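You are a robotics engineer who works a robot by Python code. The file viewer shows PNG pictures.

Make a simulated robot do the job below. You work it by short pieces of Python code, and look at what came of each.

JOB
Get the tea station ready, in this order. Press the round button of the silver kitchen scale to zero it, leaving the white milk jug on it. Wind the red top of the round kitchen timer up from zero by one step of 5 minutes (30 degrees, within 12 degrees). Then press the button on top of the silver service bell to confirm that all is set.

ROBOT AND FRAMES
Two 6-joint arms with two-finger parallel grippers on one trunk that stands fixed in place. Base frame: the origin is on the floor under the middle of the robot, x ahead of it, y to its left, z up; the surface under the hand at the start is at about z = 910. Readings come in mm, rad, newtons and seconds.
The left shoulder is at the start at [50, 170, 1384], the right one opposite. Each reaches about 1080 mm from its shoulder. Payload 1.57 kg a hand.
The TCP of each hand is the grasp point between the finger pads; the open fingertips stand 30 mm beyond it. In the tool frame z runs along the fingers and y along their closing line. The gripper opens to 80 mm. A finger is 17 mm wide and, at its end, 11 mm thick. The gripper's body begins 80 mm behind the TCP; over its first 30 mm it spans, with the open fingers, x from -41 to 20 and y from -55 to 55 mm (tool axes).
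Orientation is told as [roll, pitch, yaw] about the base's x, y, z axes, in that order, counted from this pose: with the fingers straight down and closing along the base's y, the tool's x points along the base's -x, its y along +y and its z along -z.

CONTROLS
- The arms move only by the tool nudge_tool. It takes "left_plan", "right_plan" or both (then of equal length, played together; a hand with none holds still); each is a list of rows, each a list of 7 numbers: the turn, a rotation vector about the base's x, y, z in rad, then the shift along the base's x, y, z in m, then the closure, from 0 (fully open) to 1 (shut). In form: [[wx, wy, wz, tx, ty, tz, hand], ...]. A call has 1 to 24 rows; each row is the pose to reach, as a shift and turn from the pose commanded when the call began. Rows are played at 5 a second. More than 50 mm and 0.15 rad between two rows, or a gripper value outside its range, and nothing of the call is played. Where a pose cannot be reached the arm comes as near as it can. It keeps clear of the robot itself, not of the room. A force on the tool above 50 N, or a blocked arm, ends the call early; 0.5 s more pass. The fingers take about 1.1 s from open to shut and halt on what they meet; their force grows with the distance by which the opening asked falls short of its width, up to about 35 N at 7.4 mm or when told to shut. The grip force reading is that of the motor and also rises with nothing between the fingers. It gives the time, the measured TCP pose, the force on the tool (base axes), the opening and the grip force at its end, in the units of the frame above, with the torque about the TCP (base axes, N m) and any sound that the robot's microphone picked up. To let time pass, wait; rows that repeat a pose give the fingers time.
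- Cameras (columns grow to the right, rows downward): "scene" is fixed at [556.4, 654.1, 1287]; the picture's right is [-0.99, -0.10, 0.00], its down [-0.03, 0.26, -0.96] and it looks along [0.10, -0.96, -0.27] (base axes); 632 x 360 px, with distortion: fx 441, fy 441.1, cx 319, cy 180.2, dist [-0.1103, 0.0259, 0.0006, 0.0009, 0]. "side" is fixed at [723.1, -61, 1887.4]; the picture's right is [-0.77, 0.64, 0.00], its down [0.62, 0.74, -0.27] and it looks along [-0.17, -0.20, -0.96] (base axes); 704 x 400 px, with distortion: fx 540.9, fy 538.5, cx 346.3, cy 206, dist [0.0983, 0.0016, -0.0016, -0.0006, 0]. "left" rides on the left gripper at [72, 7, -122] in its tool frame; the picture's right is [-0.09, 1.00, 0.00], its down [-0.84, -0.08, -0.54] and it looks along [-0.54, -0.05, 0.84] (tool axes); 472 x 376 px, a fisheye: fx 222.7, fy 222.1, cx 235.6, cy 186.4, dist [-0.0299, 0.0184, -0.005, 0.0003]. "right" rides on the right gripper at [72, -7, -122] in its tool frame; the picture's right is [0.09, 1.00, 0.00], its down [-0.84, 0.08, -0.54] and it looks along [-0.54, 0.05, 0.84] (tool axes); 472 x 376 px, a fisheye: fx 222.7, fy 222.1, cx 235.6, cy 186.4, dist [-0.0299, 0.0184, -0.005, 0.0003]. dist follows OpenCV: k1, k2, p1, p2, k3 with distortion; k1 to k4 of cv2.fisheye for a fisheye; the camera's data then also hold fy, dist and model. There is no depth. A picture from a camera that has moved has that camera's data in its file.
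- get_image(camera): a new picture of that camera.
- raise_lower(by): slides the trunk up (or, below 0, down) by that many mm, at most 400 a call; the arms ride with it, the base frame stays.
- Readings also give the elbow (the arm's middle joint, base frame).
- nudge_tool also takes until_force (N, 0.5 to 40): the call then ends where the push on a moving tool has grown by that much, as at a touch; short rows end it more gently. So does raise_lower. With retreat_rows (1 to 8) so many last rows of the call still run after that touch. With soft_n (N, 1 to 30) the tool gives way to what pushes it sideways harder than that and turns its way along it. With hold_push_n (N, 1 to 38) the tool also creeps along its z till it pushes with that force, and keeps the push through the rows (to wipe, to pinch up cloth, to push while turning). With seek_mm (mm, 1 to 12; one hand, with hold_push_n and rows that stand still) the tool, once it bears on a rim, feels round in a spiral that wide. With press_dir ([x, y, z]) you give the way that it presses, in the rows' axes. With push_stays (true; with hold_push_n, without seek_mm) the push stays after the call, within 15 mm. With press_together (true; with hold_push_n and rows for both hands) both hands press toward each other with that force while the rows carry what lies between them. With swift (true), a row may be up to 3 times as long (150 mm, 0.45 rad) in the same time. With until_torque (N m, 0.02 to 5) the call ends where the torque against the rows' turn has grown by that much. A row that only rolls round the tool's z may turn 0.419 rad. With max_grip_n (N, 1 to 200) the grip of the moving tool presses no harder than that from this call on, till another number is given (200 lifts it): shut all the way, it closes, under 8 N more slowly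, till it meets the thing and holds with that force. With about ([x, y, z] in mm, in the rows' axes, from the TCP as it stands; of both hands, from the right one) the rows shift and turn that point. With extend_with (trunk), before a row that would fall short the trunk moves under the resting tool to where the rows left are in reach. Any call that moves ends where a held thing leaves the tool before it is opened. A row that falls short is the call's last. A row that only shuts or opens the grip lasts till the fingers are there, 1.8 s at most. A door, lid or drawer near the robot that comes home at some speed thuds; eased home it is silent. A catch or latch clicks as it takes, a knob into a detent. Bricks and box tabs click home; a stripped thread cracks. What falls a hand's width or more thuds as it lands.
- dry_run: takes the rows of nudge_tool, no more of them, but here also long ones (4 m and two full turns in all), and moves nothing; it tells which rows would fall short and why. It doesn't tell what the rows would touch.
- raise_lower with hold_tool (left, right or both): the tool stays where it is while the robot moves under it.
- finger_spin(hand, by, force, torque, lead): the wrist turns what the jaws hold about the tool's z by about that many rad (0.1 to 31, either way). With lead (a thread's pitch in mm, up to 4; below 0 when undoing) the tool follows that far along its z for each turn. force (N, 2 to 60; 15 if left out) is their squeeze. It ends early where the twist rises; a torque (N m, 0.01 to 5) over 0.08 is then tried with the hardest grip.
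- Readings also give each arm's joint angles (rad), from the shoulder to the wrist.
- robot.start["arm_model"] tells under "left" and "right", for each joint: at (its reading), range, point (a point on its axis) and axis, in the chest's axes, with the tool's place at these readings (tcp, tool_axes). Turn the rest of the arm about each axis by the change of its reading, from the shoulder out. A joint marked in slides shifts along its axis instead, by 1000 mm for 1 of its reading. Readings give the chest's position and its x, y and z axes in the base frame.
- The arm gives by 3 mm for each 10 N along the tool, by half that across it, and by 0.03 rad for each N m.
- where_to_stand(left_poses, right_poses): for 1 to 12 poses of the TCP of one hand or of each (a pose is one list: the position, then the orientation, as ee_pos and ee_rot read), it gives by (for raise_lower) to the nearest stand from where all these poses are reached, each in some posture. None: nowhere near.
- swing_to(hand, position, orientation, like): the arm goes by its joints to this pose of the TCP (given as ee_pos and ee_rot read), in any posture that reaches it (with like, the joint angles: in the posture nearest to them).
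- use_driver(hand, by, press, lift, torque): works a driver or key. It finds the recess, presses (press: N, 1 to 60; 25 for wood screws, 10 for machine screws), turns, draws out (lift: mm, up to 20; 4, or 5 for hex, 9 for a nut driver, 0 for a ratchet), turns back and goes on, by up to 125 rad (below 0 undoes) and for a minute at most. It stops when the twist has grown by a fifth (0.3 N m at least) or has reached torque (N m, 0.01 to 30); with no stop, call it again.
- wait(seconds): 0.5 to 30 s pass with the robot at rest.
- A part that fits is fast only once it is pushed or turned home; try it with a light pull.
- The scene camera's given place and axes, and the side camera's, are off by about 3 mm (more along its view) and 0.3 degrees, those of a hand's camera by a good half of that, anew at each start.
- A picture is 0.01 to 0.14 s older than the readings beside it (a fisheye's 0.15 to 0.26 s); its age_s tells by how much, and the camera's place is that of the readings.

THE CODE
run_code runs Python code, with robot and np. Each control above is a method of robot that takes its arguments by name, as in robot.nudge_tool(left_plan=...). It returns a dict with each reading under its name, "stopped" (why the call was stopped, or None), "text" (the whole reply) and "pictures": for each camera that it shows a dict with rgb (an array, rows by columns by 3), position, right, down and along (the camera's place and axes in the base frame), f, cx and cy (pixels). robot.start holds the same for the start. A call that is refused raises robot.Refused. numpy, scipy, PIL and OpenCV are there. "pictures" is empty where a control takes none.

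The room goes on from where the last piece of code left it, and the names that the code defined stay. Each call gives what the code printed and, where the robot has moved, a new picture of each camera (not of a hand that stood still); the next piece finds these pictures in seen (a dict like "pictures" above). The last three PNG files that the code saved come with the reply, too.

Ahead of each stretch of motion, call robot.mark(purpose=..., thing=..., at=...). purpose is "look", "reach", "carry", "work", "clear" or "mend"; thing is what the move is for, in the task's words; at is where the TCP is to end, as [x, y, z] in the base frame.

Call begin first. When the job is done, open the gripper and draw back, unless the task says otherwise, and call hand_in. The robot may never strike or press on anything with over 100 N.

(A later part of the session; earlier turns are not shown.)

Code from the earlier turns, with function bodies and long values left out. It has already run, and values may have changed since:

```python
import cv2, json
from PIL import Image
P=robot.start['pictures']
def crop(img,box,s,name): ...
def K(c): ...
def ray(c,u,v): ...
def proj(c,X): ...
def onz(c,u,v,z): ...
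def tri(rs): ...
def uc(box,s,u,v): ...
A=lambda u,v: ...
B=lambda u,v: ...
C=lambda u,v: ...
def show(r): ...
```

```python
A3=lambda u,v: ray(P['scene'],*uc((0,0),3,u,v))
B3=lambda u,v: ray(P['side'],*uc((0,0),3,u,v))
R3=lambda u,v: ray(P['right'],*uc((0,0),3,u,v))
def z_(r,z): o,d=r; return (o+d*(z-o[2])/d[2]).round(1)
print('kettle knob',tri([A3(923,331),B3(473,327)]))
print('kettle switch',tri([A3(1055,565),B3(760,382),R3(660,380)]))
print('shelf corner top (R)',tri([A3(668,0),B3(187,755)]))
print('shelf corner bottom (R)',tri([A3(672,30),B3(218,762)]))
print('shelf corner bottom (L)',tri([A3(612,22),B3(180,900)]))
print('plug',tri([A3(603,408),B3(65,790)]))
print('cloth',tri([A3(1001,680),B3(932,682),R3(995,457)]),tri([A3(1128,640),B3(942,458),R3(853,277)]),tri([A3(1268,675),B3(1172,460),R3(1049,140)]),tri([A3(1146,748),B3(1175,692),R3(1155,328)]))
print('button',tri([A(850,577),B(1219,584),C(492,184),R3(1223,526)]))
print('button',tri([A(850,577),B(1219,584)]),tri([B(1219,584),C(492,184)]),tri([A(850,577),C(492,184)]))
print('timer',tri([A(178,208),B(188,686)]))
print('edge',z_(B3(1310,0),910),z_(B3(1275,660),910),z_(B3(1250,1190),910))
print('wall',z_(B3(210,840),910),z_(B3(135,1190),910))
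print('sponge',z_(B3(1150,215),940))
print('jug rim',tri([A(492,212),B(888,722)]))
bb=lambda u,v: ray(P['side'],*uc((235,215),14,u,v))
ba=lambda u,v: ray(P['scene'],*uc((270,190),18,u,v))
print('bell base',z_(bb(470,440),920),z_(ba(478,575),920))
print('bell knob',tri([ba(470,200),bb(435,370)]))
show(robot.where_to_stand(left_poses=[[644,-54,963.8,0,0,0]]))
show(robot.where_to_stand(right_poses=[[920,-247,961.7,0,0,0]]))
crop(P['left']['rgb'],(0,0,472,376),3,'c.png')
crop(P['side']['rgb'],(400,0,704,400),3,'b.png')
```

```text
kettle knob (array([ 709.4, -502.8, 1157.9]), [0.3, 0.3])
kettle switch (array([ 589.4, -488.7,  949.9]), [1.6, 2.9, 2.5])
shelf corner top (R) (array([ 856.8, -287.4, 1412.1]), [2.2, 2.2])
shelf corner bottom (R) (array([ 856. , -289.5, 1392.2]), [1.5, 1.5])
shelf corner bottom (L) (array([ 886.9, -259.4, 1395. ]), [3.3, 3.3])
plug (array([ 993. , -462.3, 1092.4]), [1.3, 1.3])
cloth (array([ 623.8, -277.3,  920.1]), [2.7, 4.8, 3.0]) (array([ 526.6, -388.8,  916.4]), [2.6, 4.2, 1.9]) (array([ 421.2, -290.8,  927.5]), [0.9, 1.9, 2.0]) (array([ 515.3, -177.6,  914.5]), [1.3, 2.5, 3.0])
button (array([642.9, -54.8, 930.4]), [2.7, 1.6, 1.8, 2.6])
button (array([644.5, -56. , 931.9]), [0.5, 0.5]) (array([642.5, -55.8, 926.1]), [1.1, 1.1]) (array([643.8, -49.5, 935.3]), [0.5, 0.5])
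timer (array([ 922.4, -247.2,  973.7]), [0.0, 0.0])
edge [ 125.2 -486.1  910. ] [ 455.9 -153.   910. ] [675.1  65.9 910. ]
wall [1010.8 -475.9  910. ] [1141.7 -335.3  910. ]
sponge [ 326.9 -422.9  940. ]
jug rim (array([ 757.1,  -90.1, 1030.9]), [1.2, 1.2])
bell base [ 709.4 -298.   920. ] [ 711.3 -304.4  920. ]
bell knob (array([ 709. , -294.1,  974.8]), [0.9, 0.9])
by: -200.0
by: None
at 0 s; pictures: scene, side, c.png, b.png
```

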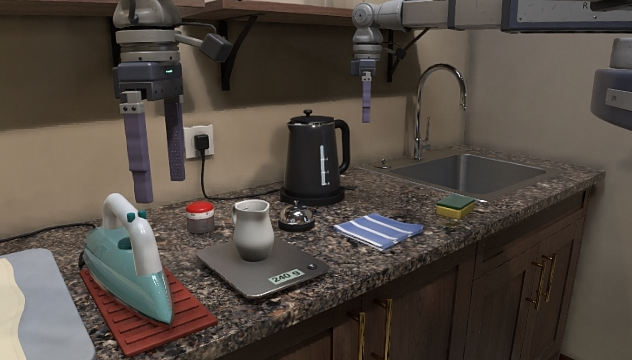

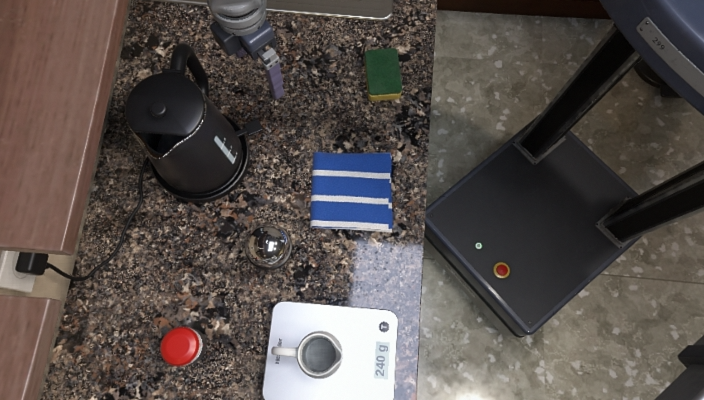

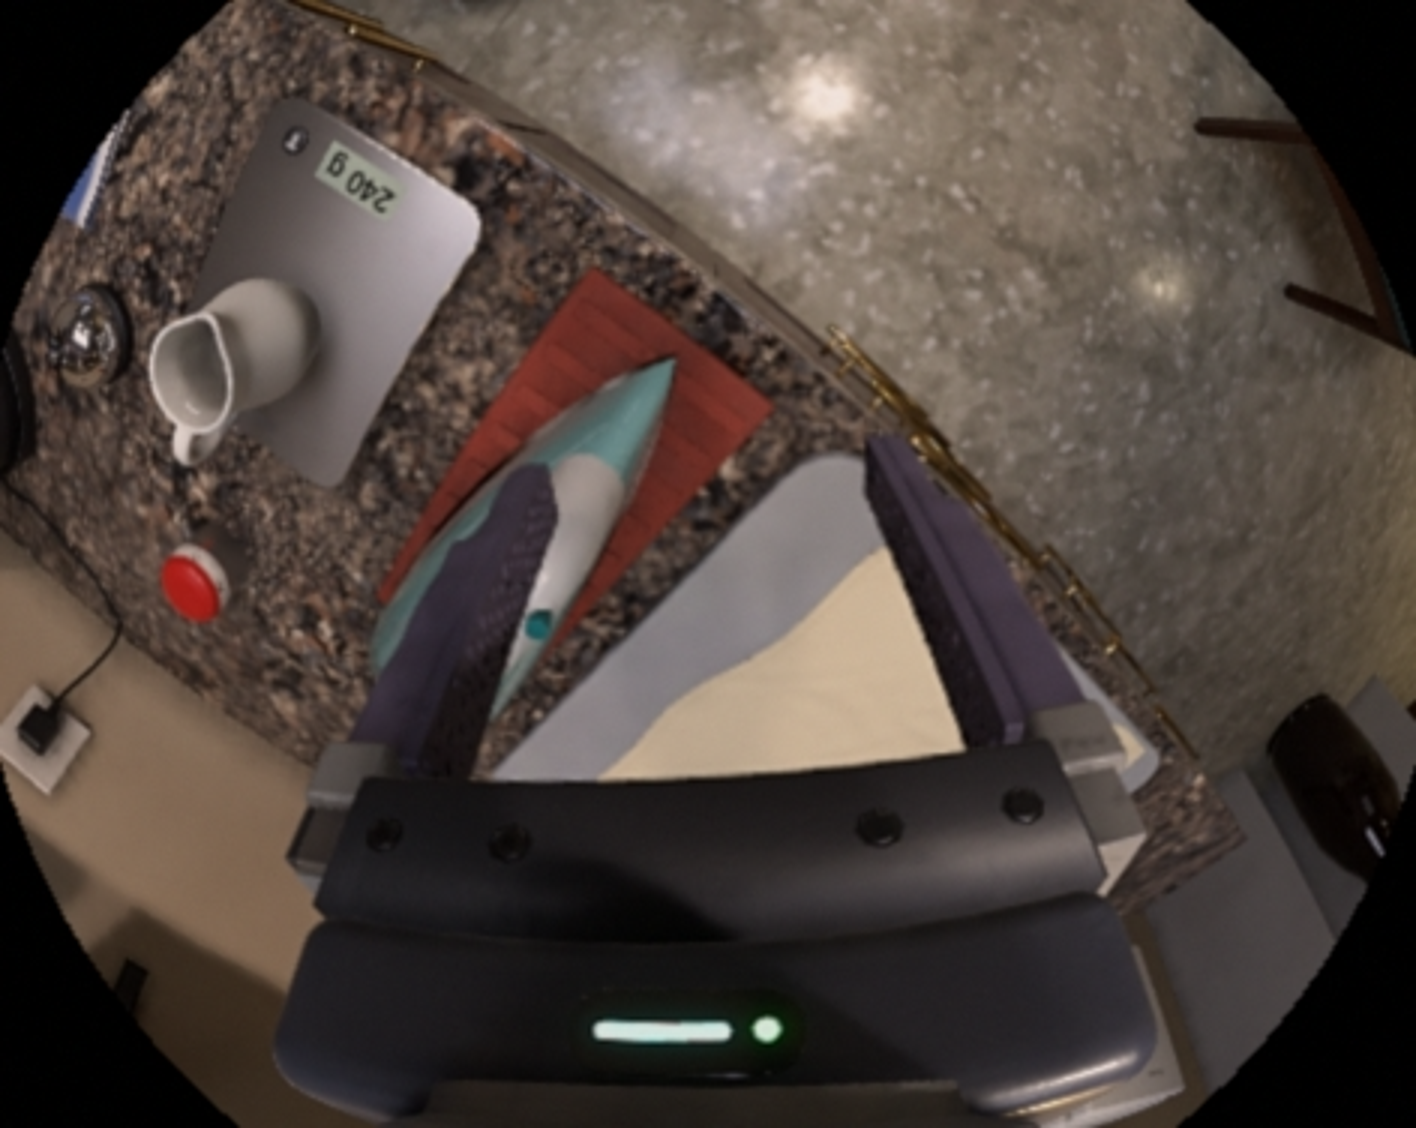

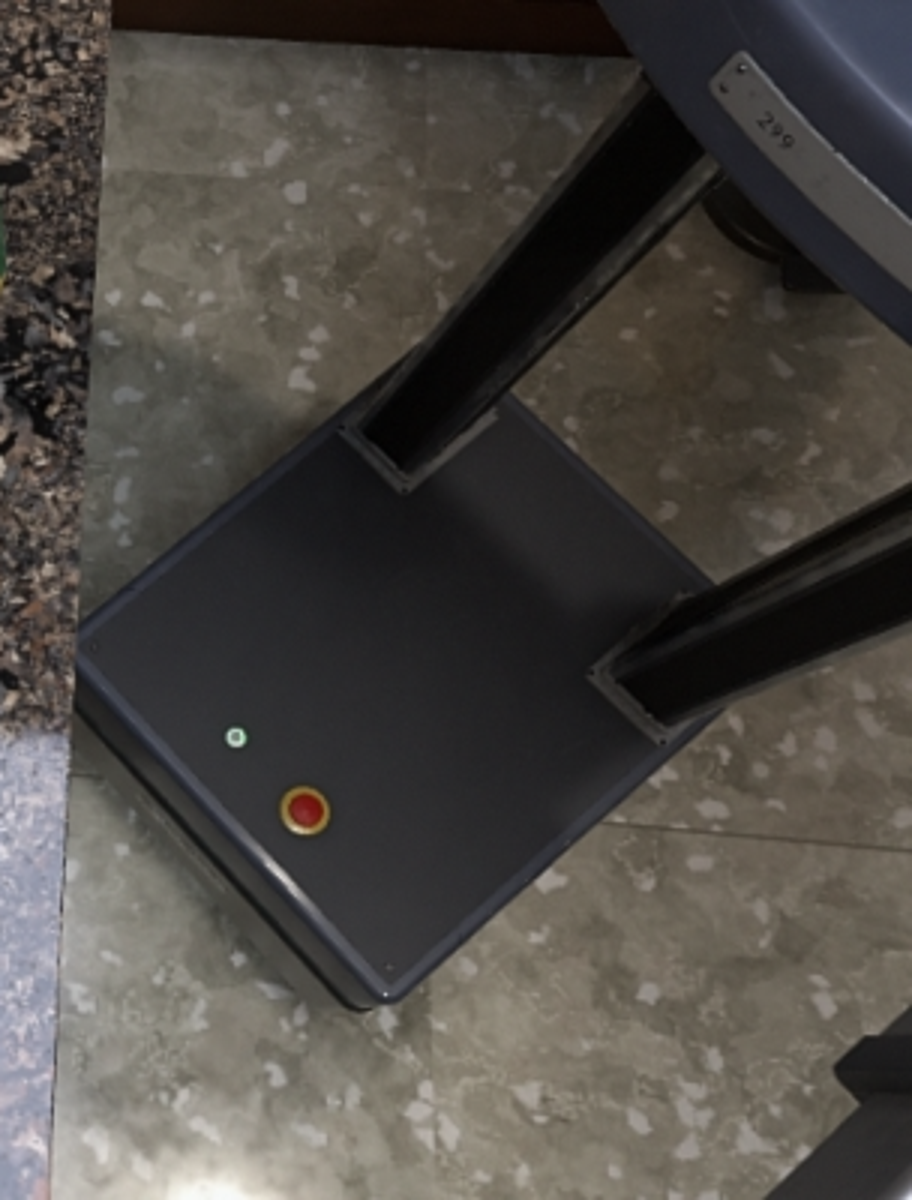

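```python
def ease(n):
    t=np.arange(1,n+1)/n
    return t*t*(3-2*t)
btn=np.array([643.5,-55.0,931.5])
r0=np.array(robot.start['right_ee_pos'])
s=ease(15)
d=(btn-r0)[:2]/1000
rp=[[0,0,0,d[0]*a,d[1]*a,0,min(1,(i+1)/8)] for i,a in enumerate(s)]
lp=[[0,0,0,-0.25*a,0,0,0] for a in s]
dr=robot.dry_run(left_plan=lp,right_plan=rp); show(dr)
if 'every row' in dr['text']:
    robot.mark(purpose='reach',thing='round button of the kitchen scale',at=[btn[0],btn[1],997])
    r=robot.nudge_tool(left_plan=lp,right_plan=rp); show(r)
    pic_hi=r['pictures']
    if r['stopped'] is None and np.linalg.norm(np.array(r['right_ee_pos'])[:2]-btn[:2])<6 and r['left_ee_pos'][0]<560:
        r=robot.raise_lower(by=997-r['right_ee_pos'][2]); show(r)
```

```text
every row is in reach
time: 2.1
left_ee_pos: [750.2, 171.9, 1162.3]
left_ee_rot: [0.0, 0.003, 0.0]
left_ft_force: [-0.4, -0.2, 0.2]
left_ft_torque: [-0.01, 0.0, 0.01]
left_grip_width: 80.0
left_finger_force: 0.0
left_joint angles: [0.002, 0.0, 0.134, 0.166, 0.0, -1.571, -0.002]
left_elbow: [647.7, 172.5, 1384.6]
left hand out of reach, approached as far as the arm can: row 5 (row 5: the arm can't take that pose from this posture; short by 21.0 mm and 0.0 rad)
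right_ee_pos: [576.4, -358.7, 1162.4]
right_ee_rot: [-0.002, 0.004, -0.001]
right_ft_force: [-0.7, 0.2, 0.7]
right_ft_torque: [0.01, -0.02, -0.01]
right_grip_width: 30.5
right_finger_force: 0.1
right_joint angles: [0.346, 0.0, 0.08, 0.08, -0.002, -1.574, -0.346]
right_elbow: [481.5, -325.4, 1383.5]
left joints allow a turn about the tool's z of: [2.967, -2.967]
right joints allow a turn about the tool's z of: [0.0, 0.0]
trunk travel left (down, up): [-889.0, 81.0]
chest position: [-0.1, -1.4, 1384.4]
chest axes: [[1.0, 0.0001, -0.0006], [-0.0001, 1.0, 0.0003], [0.0006, -0.0003, 1.0]]
at 2 s; pictures: scene, right, left, side
```

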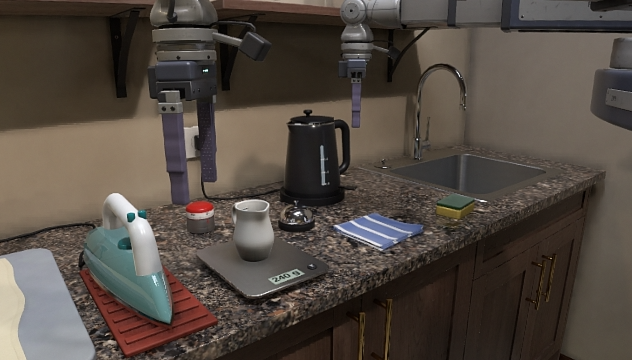

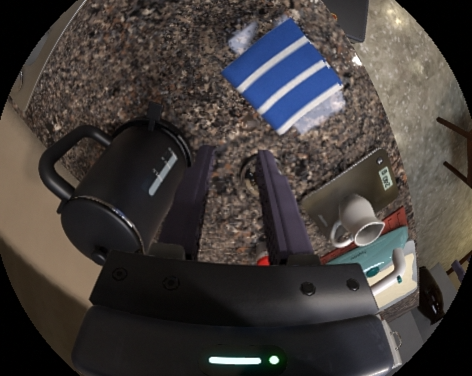

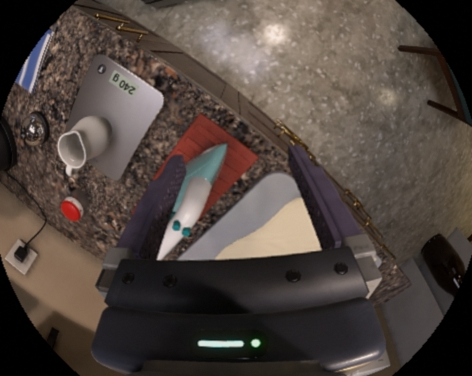

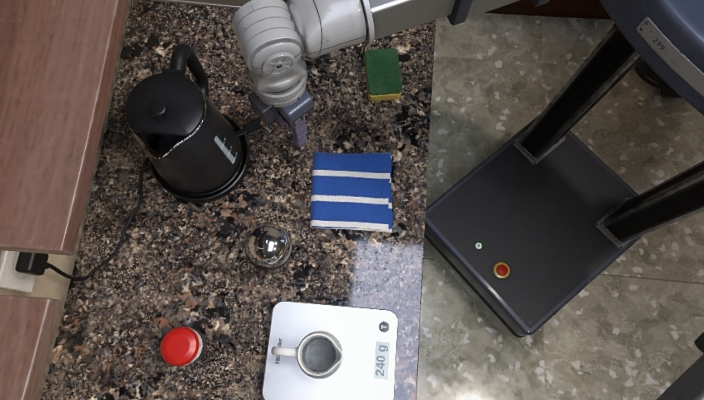

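```python
rpos=np.array(r['right_ee_pos']); d=(btn-rpos)[:2]/1000
for dz in np.arange(-5,5.1,0.5):
    a=robot.dry_run(left_plan=[[0,0,0,-0.2*a,0,dz/1000,0] for a in ease(12)])['text']
    b=robot.dry_run(right_plan=[[0,0,0,d[0]*a,d[1]*a,dz/1000,1] for a in ease(12)])['text']
    print(dz,'|',a[:90],'|',b[:90])
```

```text
-5.0 | left hand would fall short: row 1, 5, 6 (row 1: the arm can't take that pose from this pos | right hand would fall short: row 1, 2, 3, 4, 5, 6, 7, 8, 9, 10, 11, 12 (row 1: the arm can
-4.5 | every row is in reach | right hand would fall short: row 1, 2, 3, 4, 5, 6, 7, 8, 9, 10, 11, 12 (row 1: the arm can
-4.0 | every row is in reach | right hand would fall short: row 1, 2, 3, 4, 5, 6, 7, 8, 9, 10, 11, 12 (row 1: the arm can
-3.5 | every row is in reach | right hand would fall short: row 1, 2, 3, 4, 5, 6, 7, 8, 9, 10, 11, 12 (row 1: the arm can
-3.0 | every row is in reach | right hand would fall short: row 1, 2, 3, 4, 5, 6, 7, 8, 9, 10, 11, 12 (row 1: the arm can
-2.5 | every row is in reach | right hand would fall short: row 1, 2, 3, 4, 5, 6, 7, 8, 9, 10, 11, 12 (row 1: the arm can
-2.0 | every row is in reach | right hand would fall short: row 1, 3, 4, 5, 6, 7, 8, 9, 10, 11 (row 1: the arm can't take
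-1.5 | every row is in reach | right hand would fall short: row 5, 6, 7, 9 (row 5: the arm can't take that pose from this
-1.0 | left hand would fall short: row 12 (row 12: the arm can't take that pose from this posture | right hand would fall short: row 5, 6 (row 5: the arm can't take that pose from this postu
-0.5 | left hand would fall short: row 4, 8, 10, 11, 12 (row 4: the arm can't take that pose from | every row is in reach
0.0 | left hand would fall short: row 2, 4, 8, 10, 11, 12 (row 2: the arm can't take that pose f | every row is in reach
0.5 | left hand would fall short: row 1, 2, 3, 4, 6, 7, 8, 9, 10, 11, 12 (row 1: the arm can't t | every row is in reach
1.0 | left hand would fall short: row 1, 2, 3, 4, 5, 6, 7, 8, 9, 10, 11, 12 (row 1: the arm can' | every row is in reach
1.5 | left hand would fall short: row 1, 2, 3, 4, 5, 6, 7, 8, 9, 10, 11, 12 (row 1: the arm can' | every row is in reach
2.0 | left hand would fall short: row 1, 2, 3, 4, 5, 6, 7, 8, 9, 10, 11, 12 (row 1: the arm can' | every row is in reach
2.5 | left hand would fall short: row 1, 2, 3, 4, 5, 6, 7, 8, 9, 10, 11, 12 (row 1: the arm can' | every row is in reach
3.0 | left hand would fall short: row 1, 2, 3, 4, 5, 6, 7, 8, 9, 10, 11, 12 (row 1: the arm can' | right hand would fall short: row 2, 12 (row 2: the arm can't take that pose from this post
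3.5 | left hand would fall short: row 1, 2, 3, 4, 5, 6, 7, 8, 9, 10, 11, 12 (row 1: the arm can' | right hand would fall short: row 2, 4, 8, 10, 11, 12 (row 2: the arm can't take that pose 
4.0 | left hand would fall short: row 1, 2, 3, 4, 5, 6, 7, 8, 9, 10, 11, 12 (row 1: the arm can' | right hand would fall short: row 1, 2, 3, 4, 7, 8, 9, 10, 11, 12 (row 1: the arm can't tak
4.5 | left hand would fall short: row 1, 2, 3, 4, 5, 6, 7, 8, 9, 10, 11, 12 (row 1: the arm can' | right hand would fall short: row 1, 2, 3, 4, 6, 7, 8, 9, 10, 11, 12 (row 1: the arm can't 
5.0 | left hand would fall short: row 1, 2, 3, 4, 5, 6, 7, 8, 9, 10, 11, 12 (row 1: the arm can' | right hand would fall short: row 1, 2, 3, 4, 5, 6, 7, 8, 9, 10, 11, 12 (row 1: the arm can
at 2 s; pictures: scene, side
```

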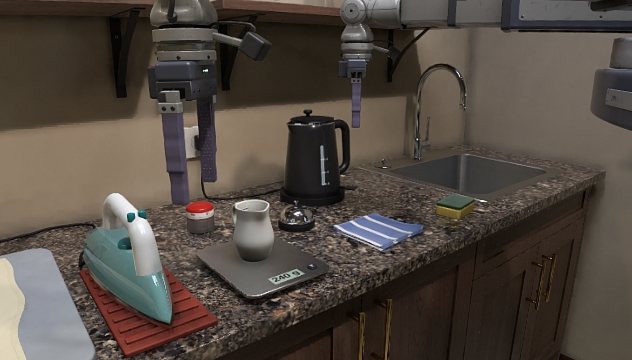

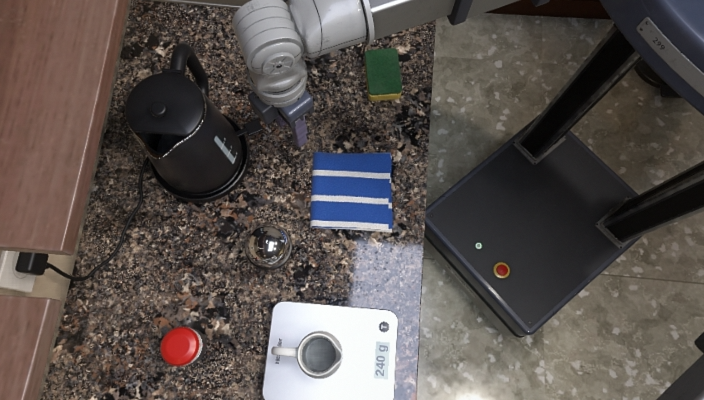

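```python
def withdz(plan,dz): return [list(map(float,p[:5]))+[float(p[5]+dz/1000),float(p[6])] for p in plan]
def centre(hand,plan):
    ok=[dz for dz in np.arange(-6,6.1,0.5) if 'every row' in robot.dry_run(**{hand+'_plan':withdz(plan,dz)})['text']]
    print(hand,'band',ok[:1],ok[-1:],len(ok))
    return withdz(plan,float(np.median(ok)))
s=ease(11)
rp=centre('right',[[0,0,0,d[0]*a,d[1]*a,0,1] for a in s])
lp=centre('left',[[0,0,0,-0.205*a,0,0,0] for a in s])
robot.mark(purpose='reach',thing='round button of the kitchen scale',at=[btn[0],btn[1],997])
r=robot.nudge_tool(left_plan=lp,right_plan=rp); show(r)
pic_hi=r['pictures']
if r['stopped'] is None and np.linalg.norm(np.array(r['right_ee_pos'])[:2]-btn[:2])<6 and r['left_ee_pos'][0]<600:
    r=robot.raise_lower(by=997-r['right_ee_pos'][2]); show(r)
```

```text
right band [np.float64(-0.5)] [np.float64(2.5)] 7
left band [np.float64(-4.5)] [np.float64(-1.0)] 8
time: 4.8
left_ee_pos: [564.4, 169.0, 1162.9]
left_ee_rot: [0.0, 0.003, 0.0]
left_ft_force: [0.2, 0.5, -0.2]
left_ft_torque: [0.01, 0.02, 0.01]
left_grip_width: 80.0
left_finger_force: 0.1
left_joint angles: [-0.002, 0.0, 0.042, 0.072, 0.0, -1.571, 0.002]
left_elbow: [464.7, 169.5, 1381.3]
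right_ee_pos: [635.6, -91.9, 1164.3]
right_ee_rot: [-0.002, 0.004, -0.001]
right_ft_force: [0.8, -0.5, 0.3]
right_ft_torque: [-0.02, -0.01, -0.03]
right_grip_width: 0.1
right_finger_force: 24.3
right_joint angles: [-0.133, 0.0, 0.096, 0.096, 0.0, -1.574, 0.133]
right_elbow: [538.0, -104.5, 1387.1]
right hand out of reach, approached as far as the arm can: row 9 (row 9: the arm can't take that pose from this posture; short by 11.0 mm and 0.0 rad)
left joints allow a turn about the tool's z of: [2.967, -2.967]
right joints allow a turn about the tool's z of: [2.793, -3.142]
trunk travel left (down, up): [-889.0, 81.0]
chest position: [0.9, -0.2, 1383.0]
chest axes: [[1.0, 0.0001, -0.0004], [-0.0001, 1.0, -0.0001], [0.0004, 0.0001, 1.0]]
at 5 s; pictures: scene, right, left, side
```

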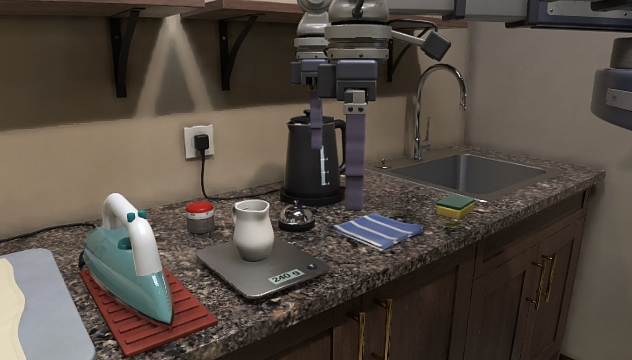

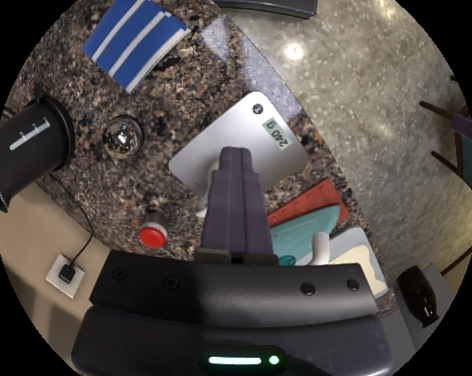

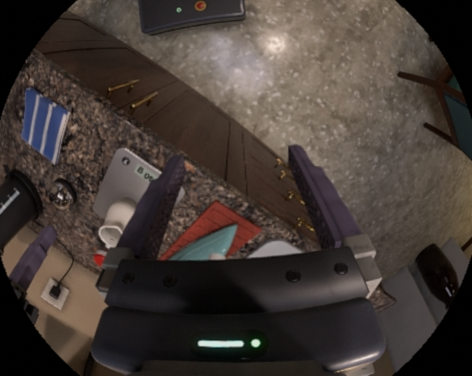

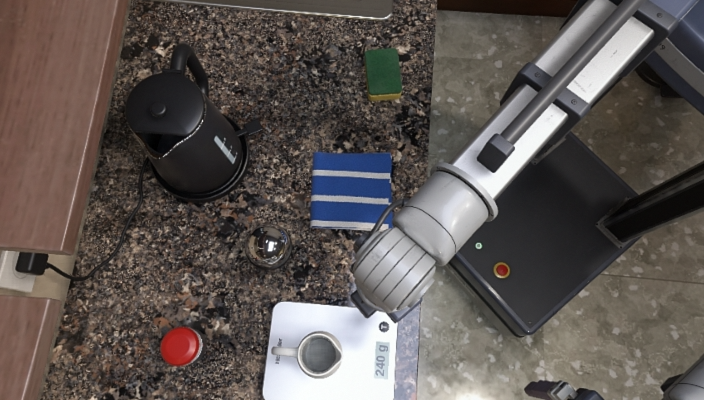

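```python
S1=dict(seen)
crop(S1['right']['rgb'],(230,85,300,155),12,'a.png')
crop(S1['right']['rgb'],(90,105,200,260),7,'b.png')
crop(S1['right']['rgb'],(128,200,182,254),18,'c.png')
print(proj(S1['right'],[btn,[922,-247,974],[709,-294,975]]))
d=(btn-np.array(r['right_ee_pos']))[:2]/1000
_=centre('right',[[0,0,0,d[0]*a,d[1]*a,0,1] for a in ease(3)])
```

```text
[[257.30818195 111.2545564 ]
 [151.70495656 241.5099855 ]
 [111.91556179 149.79872686]]
right band [np.float64(-2.0)] [np.float64(1.5)] 8
at 5 s; pictures: scene, side, a.png, b.png, c.png
```

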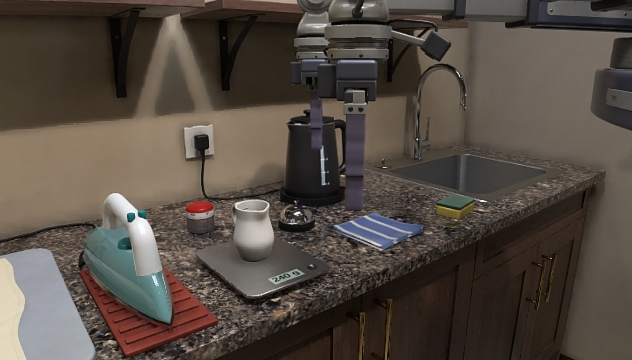

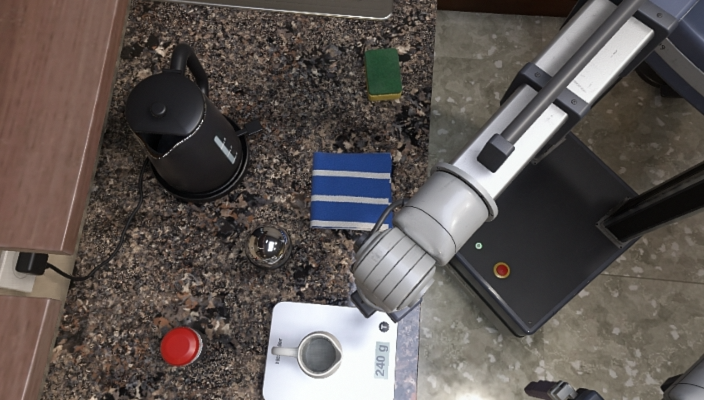

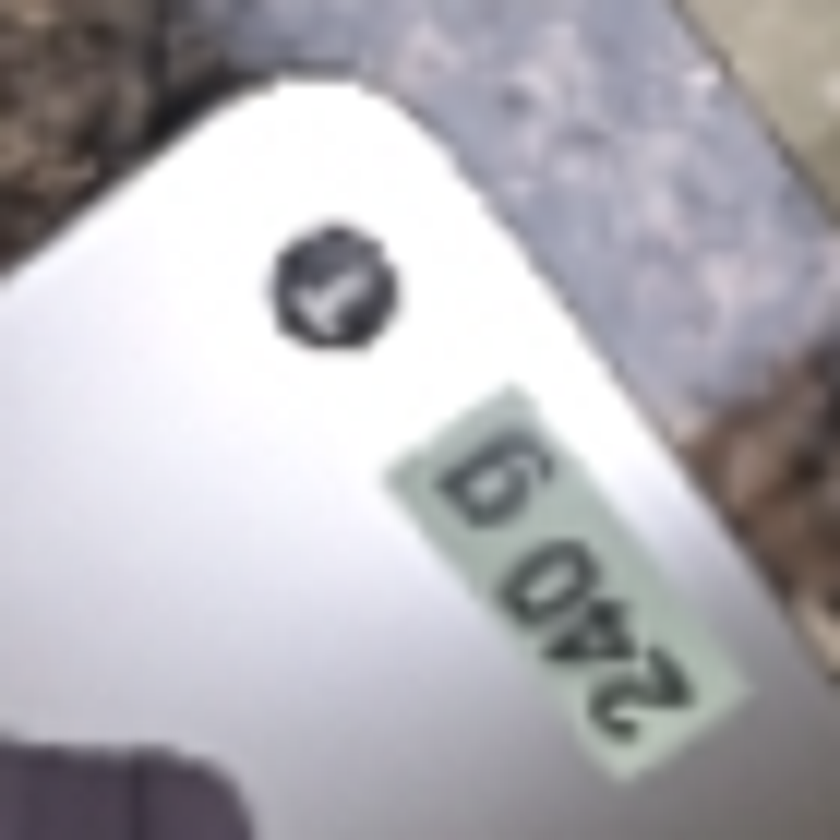

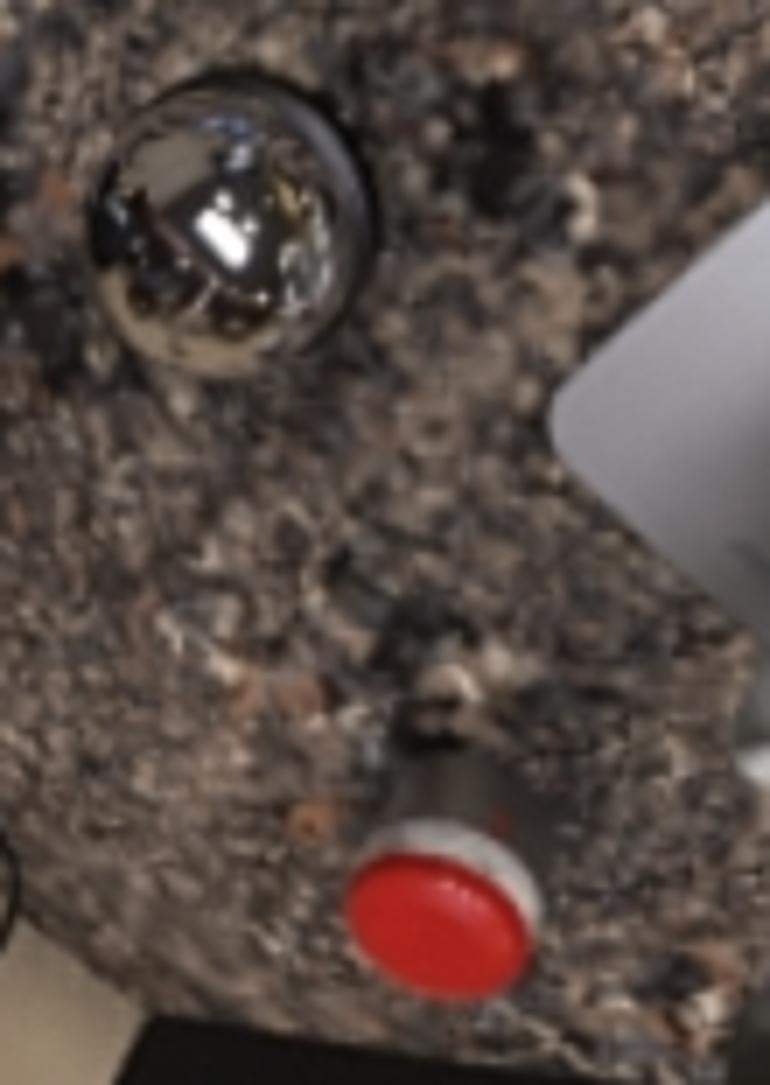

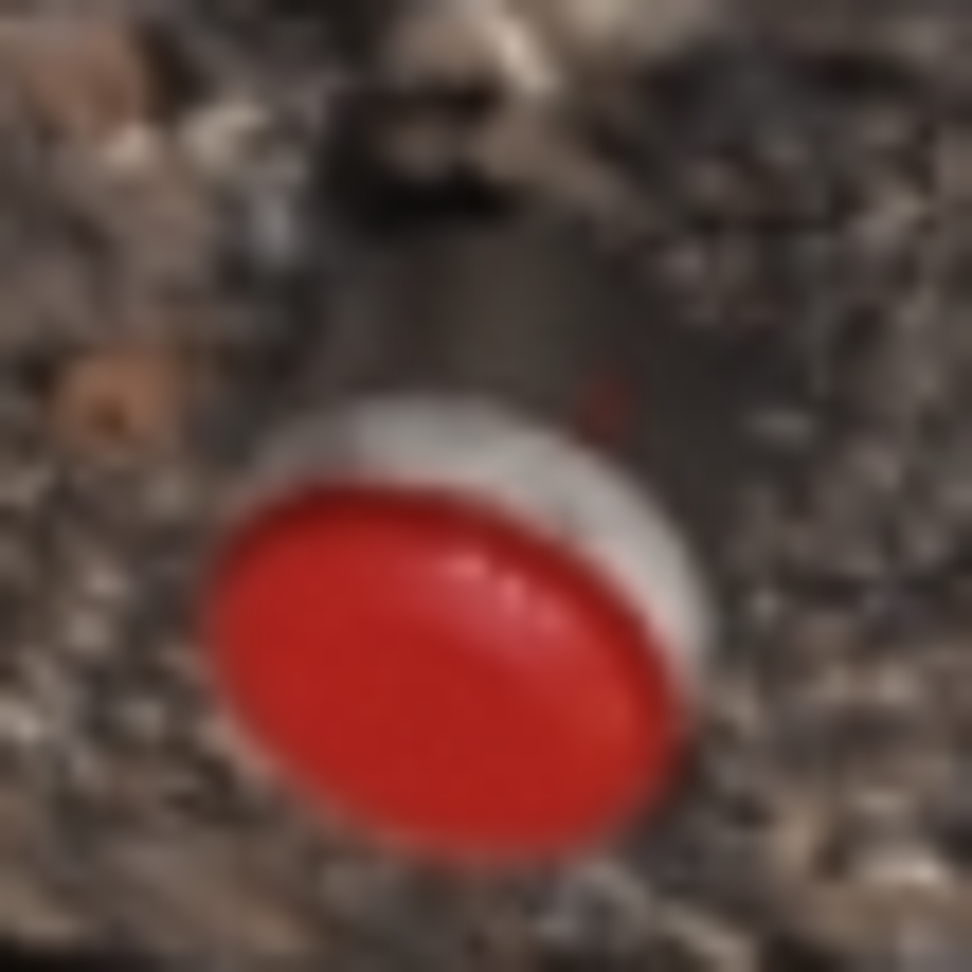

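```python
from scipy.spatial.transform import Rotation as Rot
R0=np.diag([-1.,1,-1])
def toolR(r,h='right'): return Rot.from_euler('xyz',r[h+'_ee_rot']).as_matrix()@R0
def tool2base(r,p,h='right'): return np.array(r[h+'_ee_pos'])+np.atleast_2d(p)@toolR(r,h).T
r1=r
robot.mark(purpose='reach',thing='round button of the kitchen scale',at=[btn[0],btn[1],997])
r=robot.raise_lower(by=997-r['right_ee_pos'][2]); show(r)
r2=r
S2={'right':robot.get_image(camera='right')['pictures']['right']}
print(proj(S2['right'],[btn,[922,-247,974],[709,-294,975]]))
print('tips',proj(S2['right'],tool2base(r,[[8.5,0,30],[8.5,11,30],[8.5,-11,30]])))
crop(S2['right']['rgb'],(200,90,330,190),8,'a.png')
crop(S2['right']['rgb'],(0,130,200,300),6,'b.png')
```

```text
time: 7.2
left_ee_pos: [563.6, 169.0, 997.2]
left_ee_rot: [0.0, 0.003, 0.0]
left_ft_force: [-1.2, -0.4, 0.2]
left_ft_torque: [0.0, 0.02, 0.01]
left_grip_width: 80.0
left_finger_force: 0.0
left_joint angles: [-0.002, 0.0, 0.042, 0.072, 0.0, -1.571, 0.002]
left_elbow: [462.9, 169.8, 1216.6]
right_ee_pos: [636.4, -92.5, 996.1]
right_ee_rot: [-0.002, 0.004, -0.001]
right_ft_force: [0.2, 0.4, -0.2]
right_ft_torque: [0.01, 0.01, 0.0]
right_grip_width: 0.1
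right_finger_force: 24.4
right_joint angles: [-0.133, 0.0, 0.096, 0.096, 0.0, -1.574, 0.133]
right_elbow: [535.8, -106.0, 1217.9]
trunk travel left (down, up): [-722.0, 248.0]
chest position: [0.3, -0.9, 1217.5]
chest axes: [[1.0, 0.0, -0.0003], [0.0, 1.0, -0.0001], [0.0003, 0.0001, 1.0]]
[[274.67584313 153.60087054]
 [129.91919777 309.76554387]
 [ 52.87339082 212.30839841]]
tips [[235.92167296 148.64575426]
 [250.71319816 149.95646023]
 [221.04150153 147.44929054]]
at 7 s; pictures: scene, right, left, side, a.png, b.png
```

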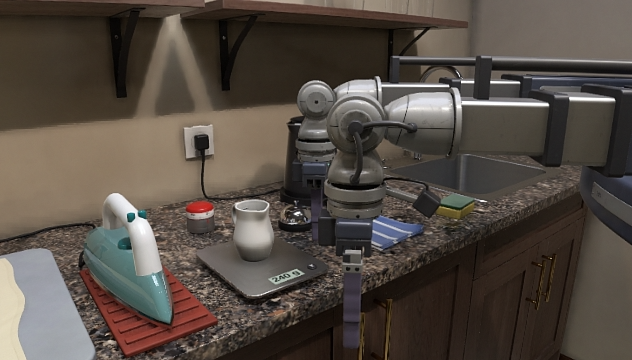

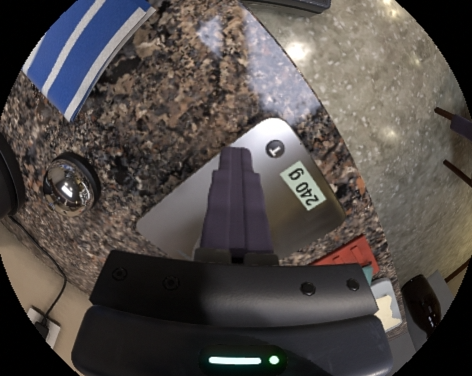

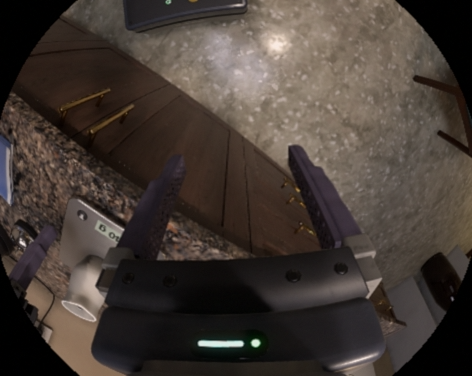

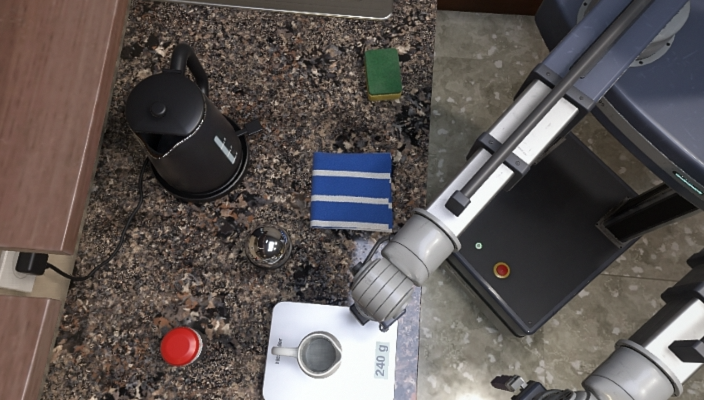

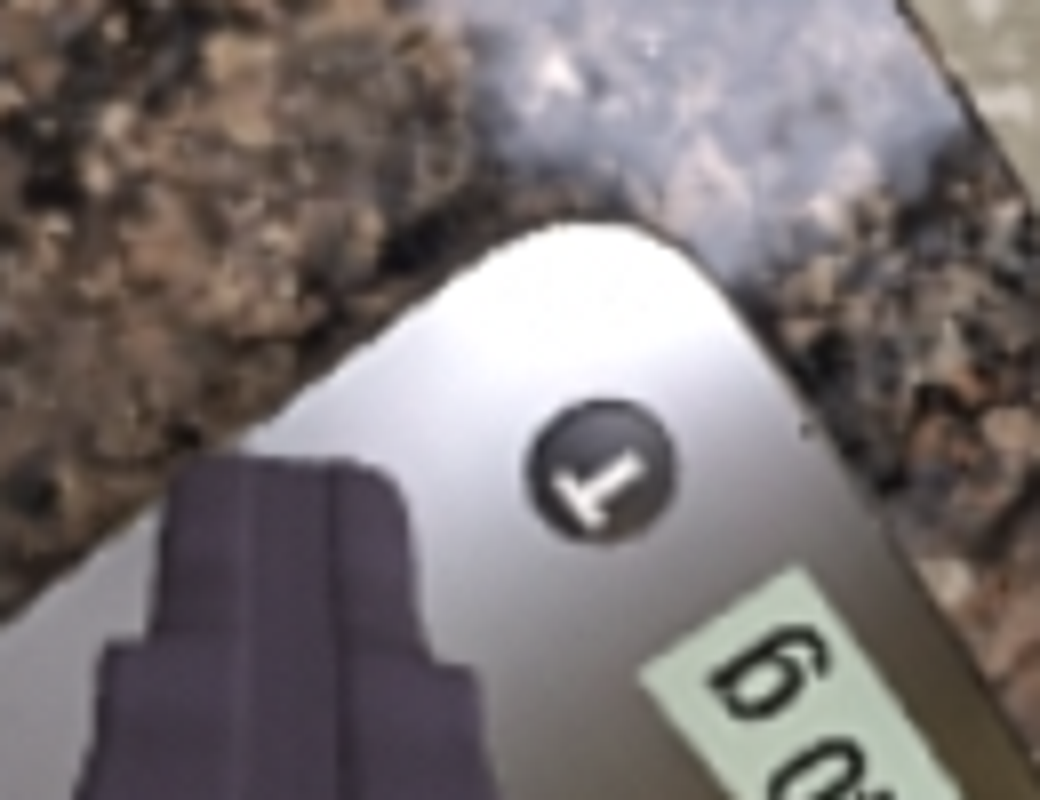

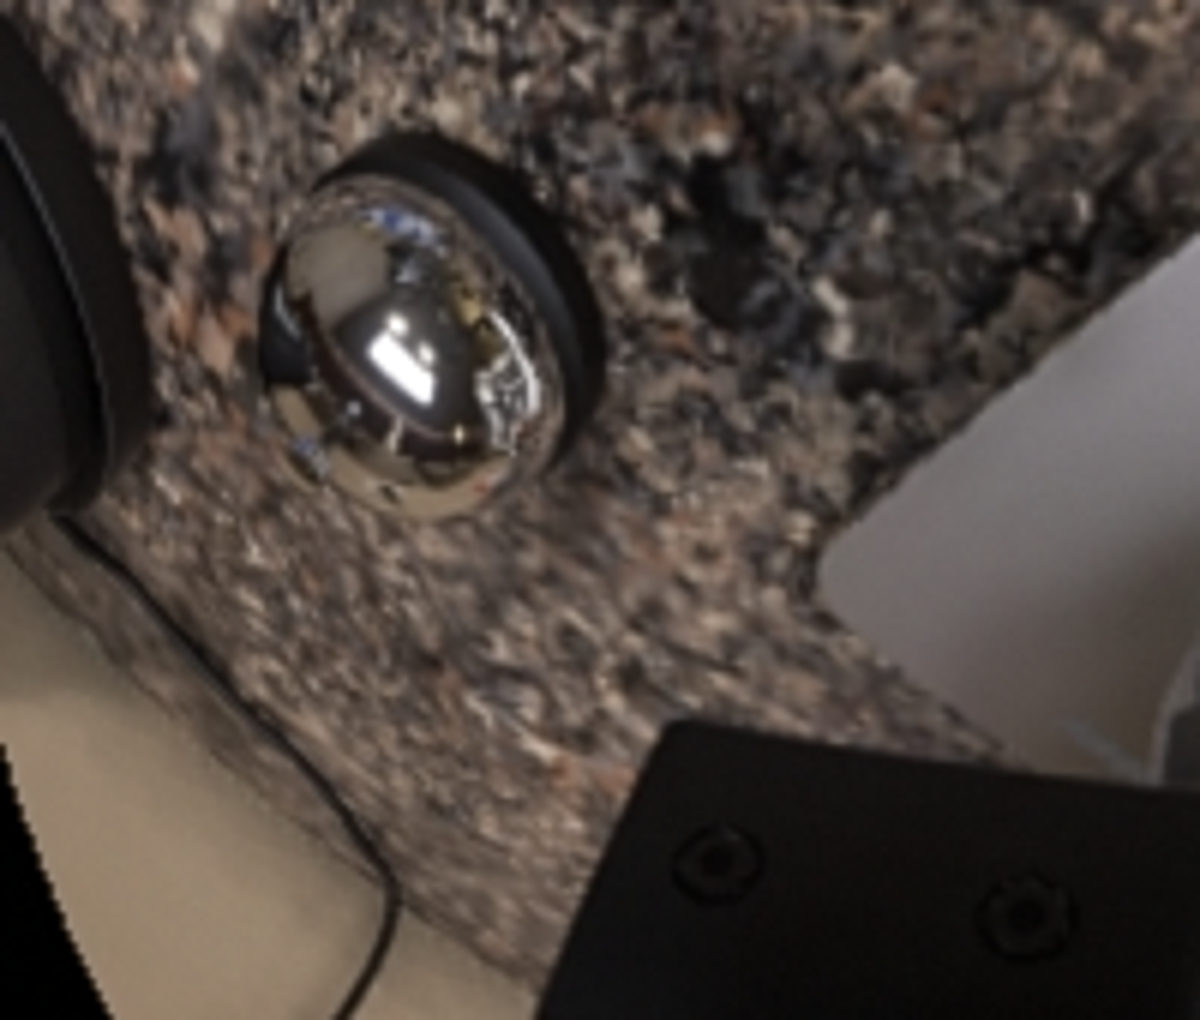

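```python
b2=ray(S2['right'],274.8,148.5+1.3); b1=ray(S1['right'],257.4,108.5+1.3)
print(z_(b2,931.5),z_(b1,931.5),tri([b1,b2]))
btn=np.array([640.2,-55.3,931.5])
d=(btn-np.array(r['right_ee_pos']))[:2]/1000
rp=centre('right',[[0,0,0,d[0]*a,d[1]*a,0,1] for a in ease(4)])
robot.mark(purpose='reach',thing='round button of the kitchen scale',at=[btn[0],btn[1],997])
r=robot.nudge_tool(right_plan=rp); show(r)
S3={'right':robot.get_image(camera='right')['pictures']['right']}
print(proj(S3['right'],[btn]))
crop(S3['right']['rgb'],(180,90,310,190),8,'a.png')
```

```text
[639.7 -55.5 931.5] [641.  -55.1 931.5] (array([642.2, -54.3, 925.4]), [0.2, 0.2])
right band [np.float64(-2.0)] [np.float64(2.0)] 9
time: 8.3
left_ee_pos: [563.2, 169.3, 996.0]
left_ee_rot: [0.0, 0.003, 0.0]
left_ft_force: [0.2, 0.0, 0.0]
left_ft_torque: [0.02, 0.01, -0.01]
left_grip_width: 80.0
left_finger_force: 0.1
left_joint angles: [-0.002, 0.0, 0.042, 0.072, 0.0, -1.571, 0.002]
left_elbow: [462.9, 169.8, 1216.6]
right_ee_pos: [641.1, -54.2, 995.7]
right_ee_rot: [-0.004, 0.006, -0.001]
right_ft_force: [-0.3, 0.4, -0.2]
right_ft_torque: [0.02, 0.01, 0.0]
right_grip_width: 0.1
right_finger_force: 24.2
right_joint angles: [-0.194, 0.0, 0.101, 0.101, 0.0, -1.574, 0.194]
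right_elbow: [544.0, -74.3, 1220.5]
right joints allow a turn about the tool's z of: [2.793, -3.142]
trunk travel left (down, up): [-722.0, 248.0]
chest position: [1.7, -0.6, 1216.0]
chest axes: [[1.0, -0.0001, -0.0004], [0.0001, 1.0, -0.0002], [0.0004, 0.0002, 1.0]]
[[235.03475955 142.12202173]]
at 8 s; pictures: scene, right, side, a.png
```

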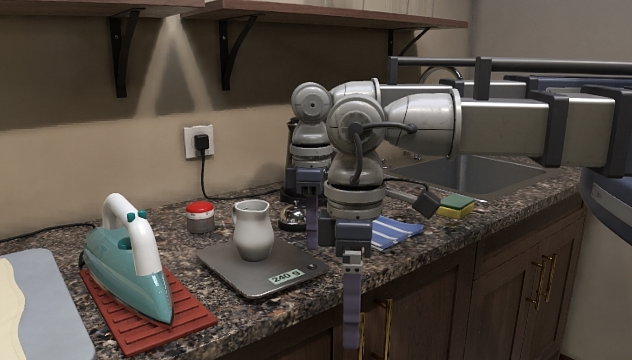

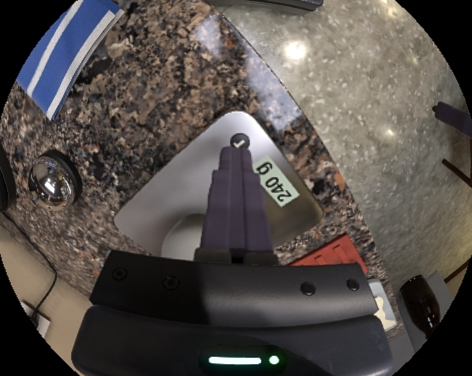

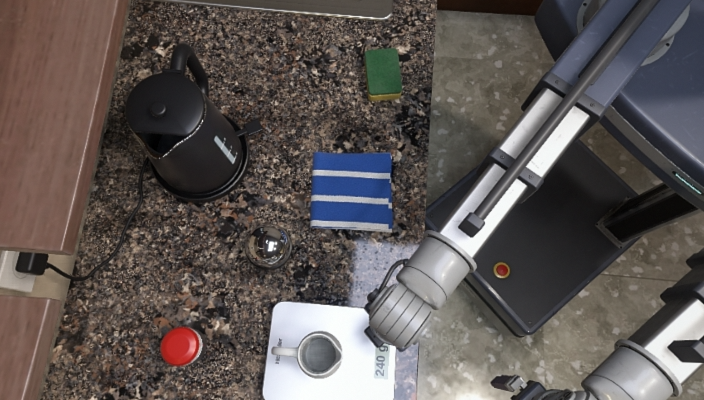

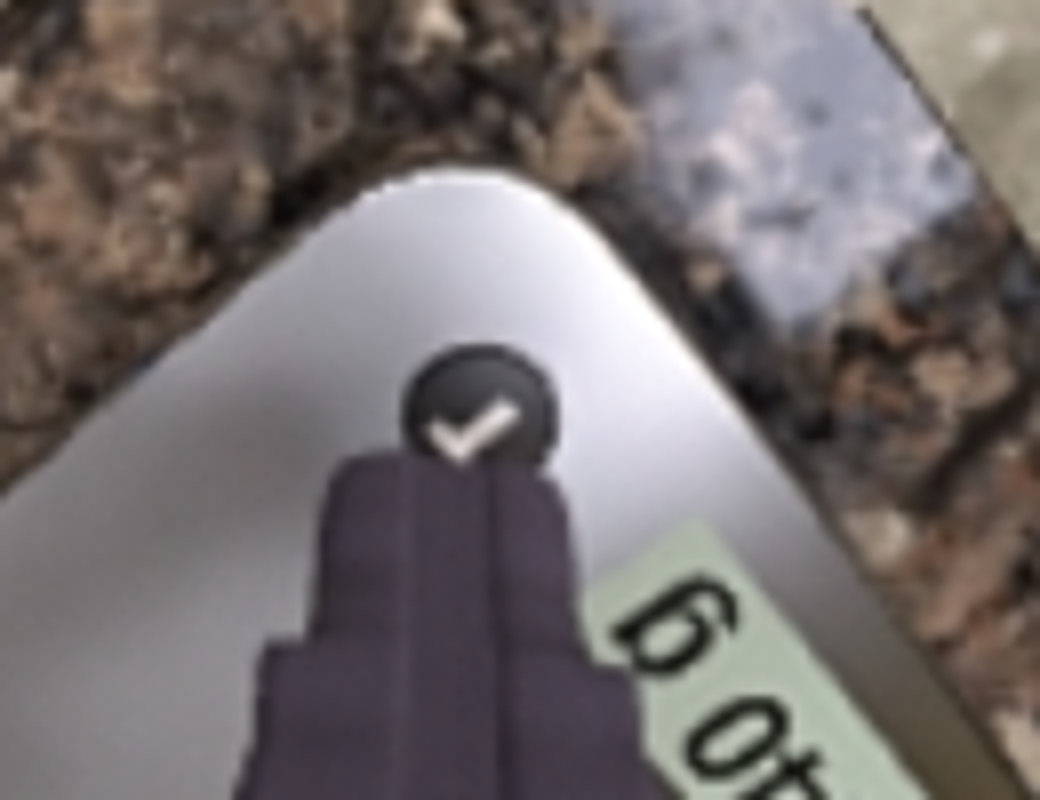

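```python
robot.mark(purpose='work',thing='round button of the kitchen scale',at=[641,-54,958])
r=robot.raise_lower(by=-43,until_force=4); show(r)
```

```text
time: 11.3
left_ee_pos: [563.2, 169.4, 958.6]
left_ee_rot: [0.0, 0.001, 0.0]
left_ft_force: [0.3, 0.1, -0.7]
left_ft_torque: [-0.01, 0.0, -0.02]
left_grip_width: 80.0
left_finger_force: 0.0
left_joint angles: [-0.002, 0.0, 0.042, 0.072, 0.0, -1.571, 0.002]
left_elbow: [463.2, 169.8, 1179.4]
right_ee_pos: [640.0, -53.4, 959.0]
right_ee_rot: [-0.002, 0.004, -0.001]
right_ft_force: [0.7, -0.3, 5.3]
right_ft_torque: [-0.03, -0.02, 0.02]
right_grip_width: 0.1
right_finger_force: 23.9
right_joint angles: [-0.194, 0.0, 0.101, 0.101, 0.0, -1.574, 0.194]
right_elbow: [542.4, -74.9, 1180.9]
trunk travel left (down, up): [-684.0, 286.0]
chest position: [0.2, 0.3, 1178.0]
chest axes: [[1.0, 0.0, -0.0001], [0.0, 1.0, -0.0001], [0.0001, 0.0001, 1.0]]
heard: click
stopped: the force on the tool changed by as much as was asked; the commanded pose is now the measured one
at 11 s; pictures: scene, right, left, side
```

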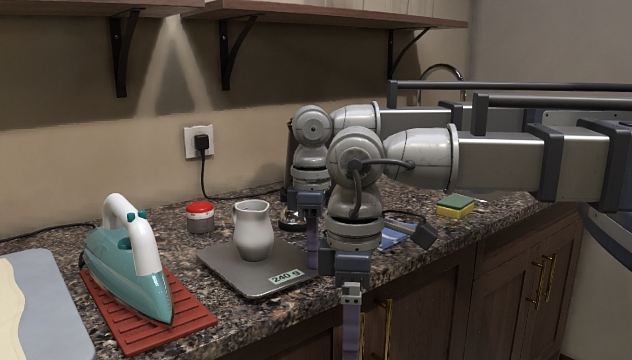

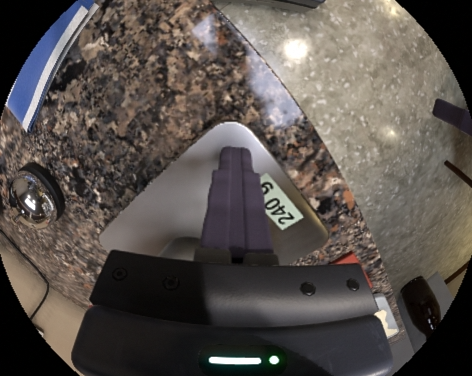

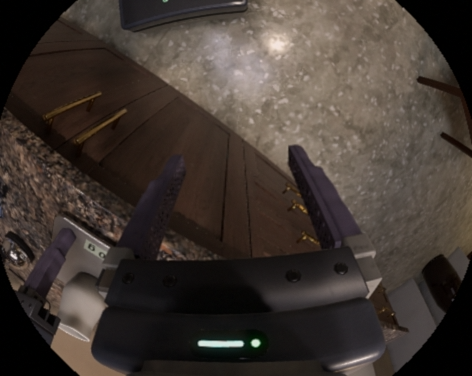

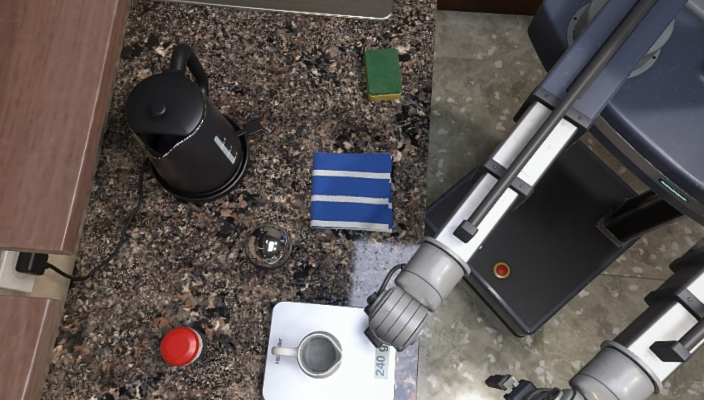

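```python
robot.mark(purpose='clear',thing='round button of the kitchen scale',at=[641,-54,1080])
r=robot.raise_lower(by=121); show(r)
r4=r
S4={k:robot.get_image(camera=k)['pictures'][k] for k in ('right','scene','side')}
for uv in [(122,95),(226,88)]:
    o,dd=ray(P['scene'],*uv); t=(1480-(o[0]-o[1]))/(dd[0]-dd[1]); X=o+dd*t; print('bracket',X.round(),(X[0]+X[1])/2**.5)
crop(S4['right']['rgb'],(40,80,330,290),4,'a.png')
crop(S4['scene']['rgb'],(170,170,370,310),6,'b.png')
```

```text
time: 13.3
left_ee_pos: [563.5, 168.4, 1078.9]
left_ee_rot: [0.0, 0.003, 0.0]
left_ft_force: [0.0, -0.5, -0.2]
left_ft_torque: [0.01, -0.01, 0.0]
left_grip_width: 80.0
left_finger_force: 0.0
left_joint angles: [-0.002, 0.0, 0.042, 0.072, 0.0, -1.571, 0.002]
left_elbow: [462.4, 168.3, 1298.6]
right_ee_pos: [641.2, -53.4, 1078.1]
right_ee_rot: [-0.002, 0.006, -0.001]
right_ft_force: [-0.1, 0.0, -0.2]
right_ft_torque: [-0.01, 0.02, -0.02]
right_grip_width: 0.1
right_finger_force: 24.4
right_joint angles: [-0.194, 0.0, 0.101, 0.101, 0.0, -1.574, 0.194]
right_elbow: [542.9, -71.9, 1301.0]
trunk travel left (down, up): [-805.0, 165.0]
chest position: [0.5, 0.8, 1299.1]
chest axes: [[1.0, 0.0, -0.0005], [0.0, 1.0, -0.0002], [0.0005, 0.0002, 1.0]]
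bracket [1139. -341. 1211.] 563.6595852909055
bracket [ 940. -540. 1213.] 282.84090527229415
at 13 s; pictures: scene, right, left, side, a.png, b.png
```

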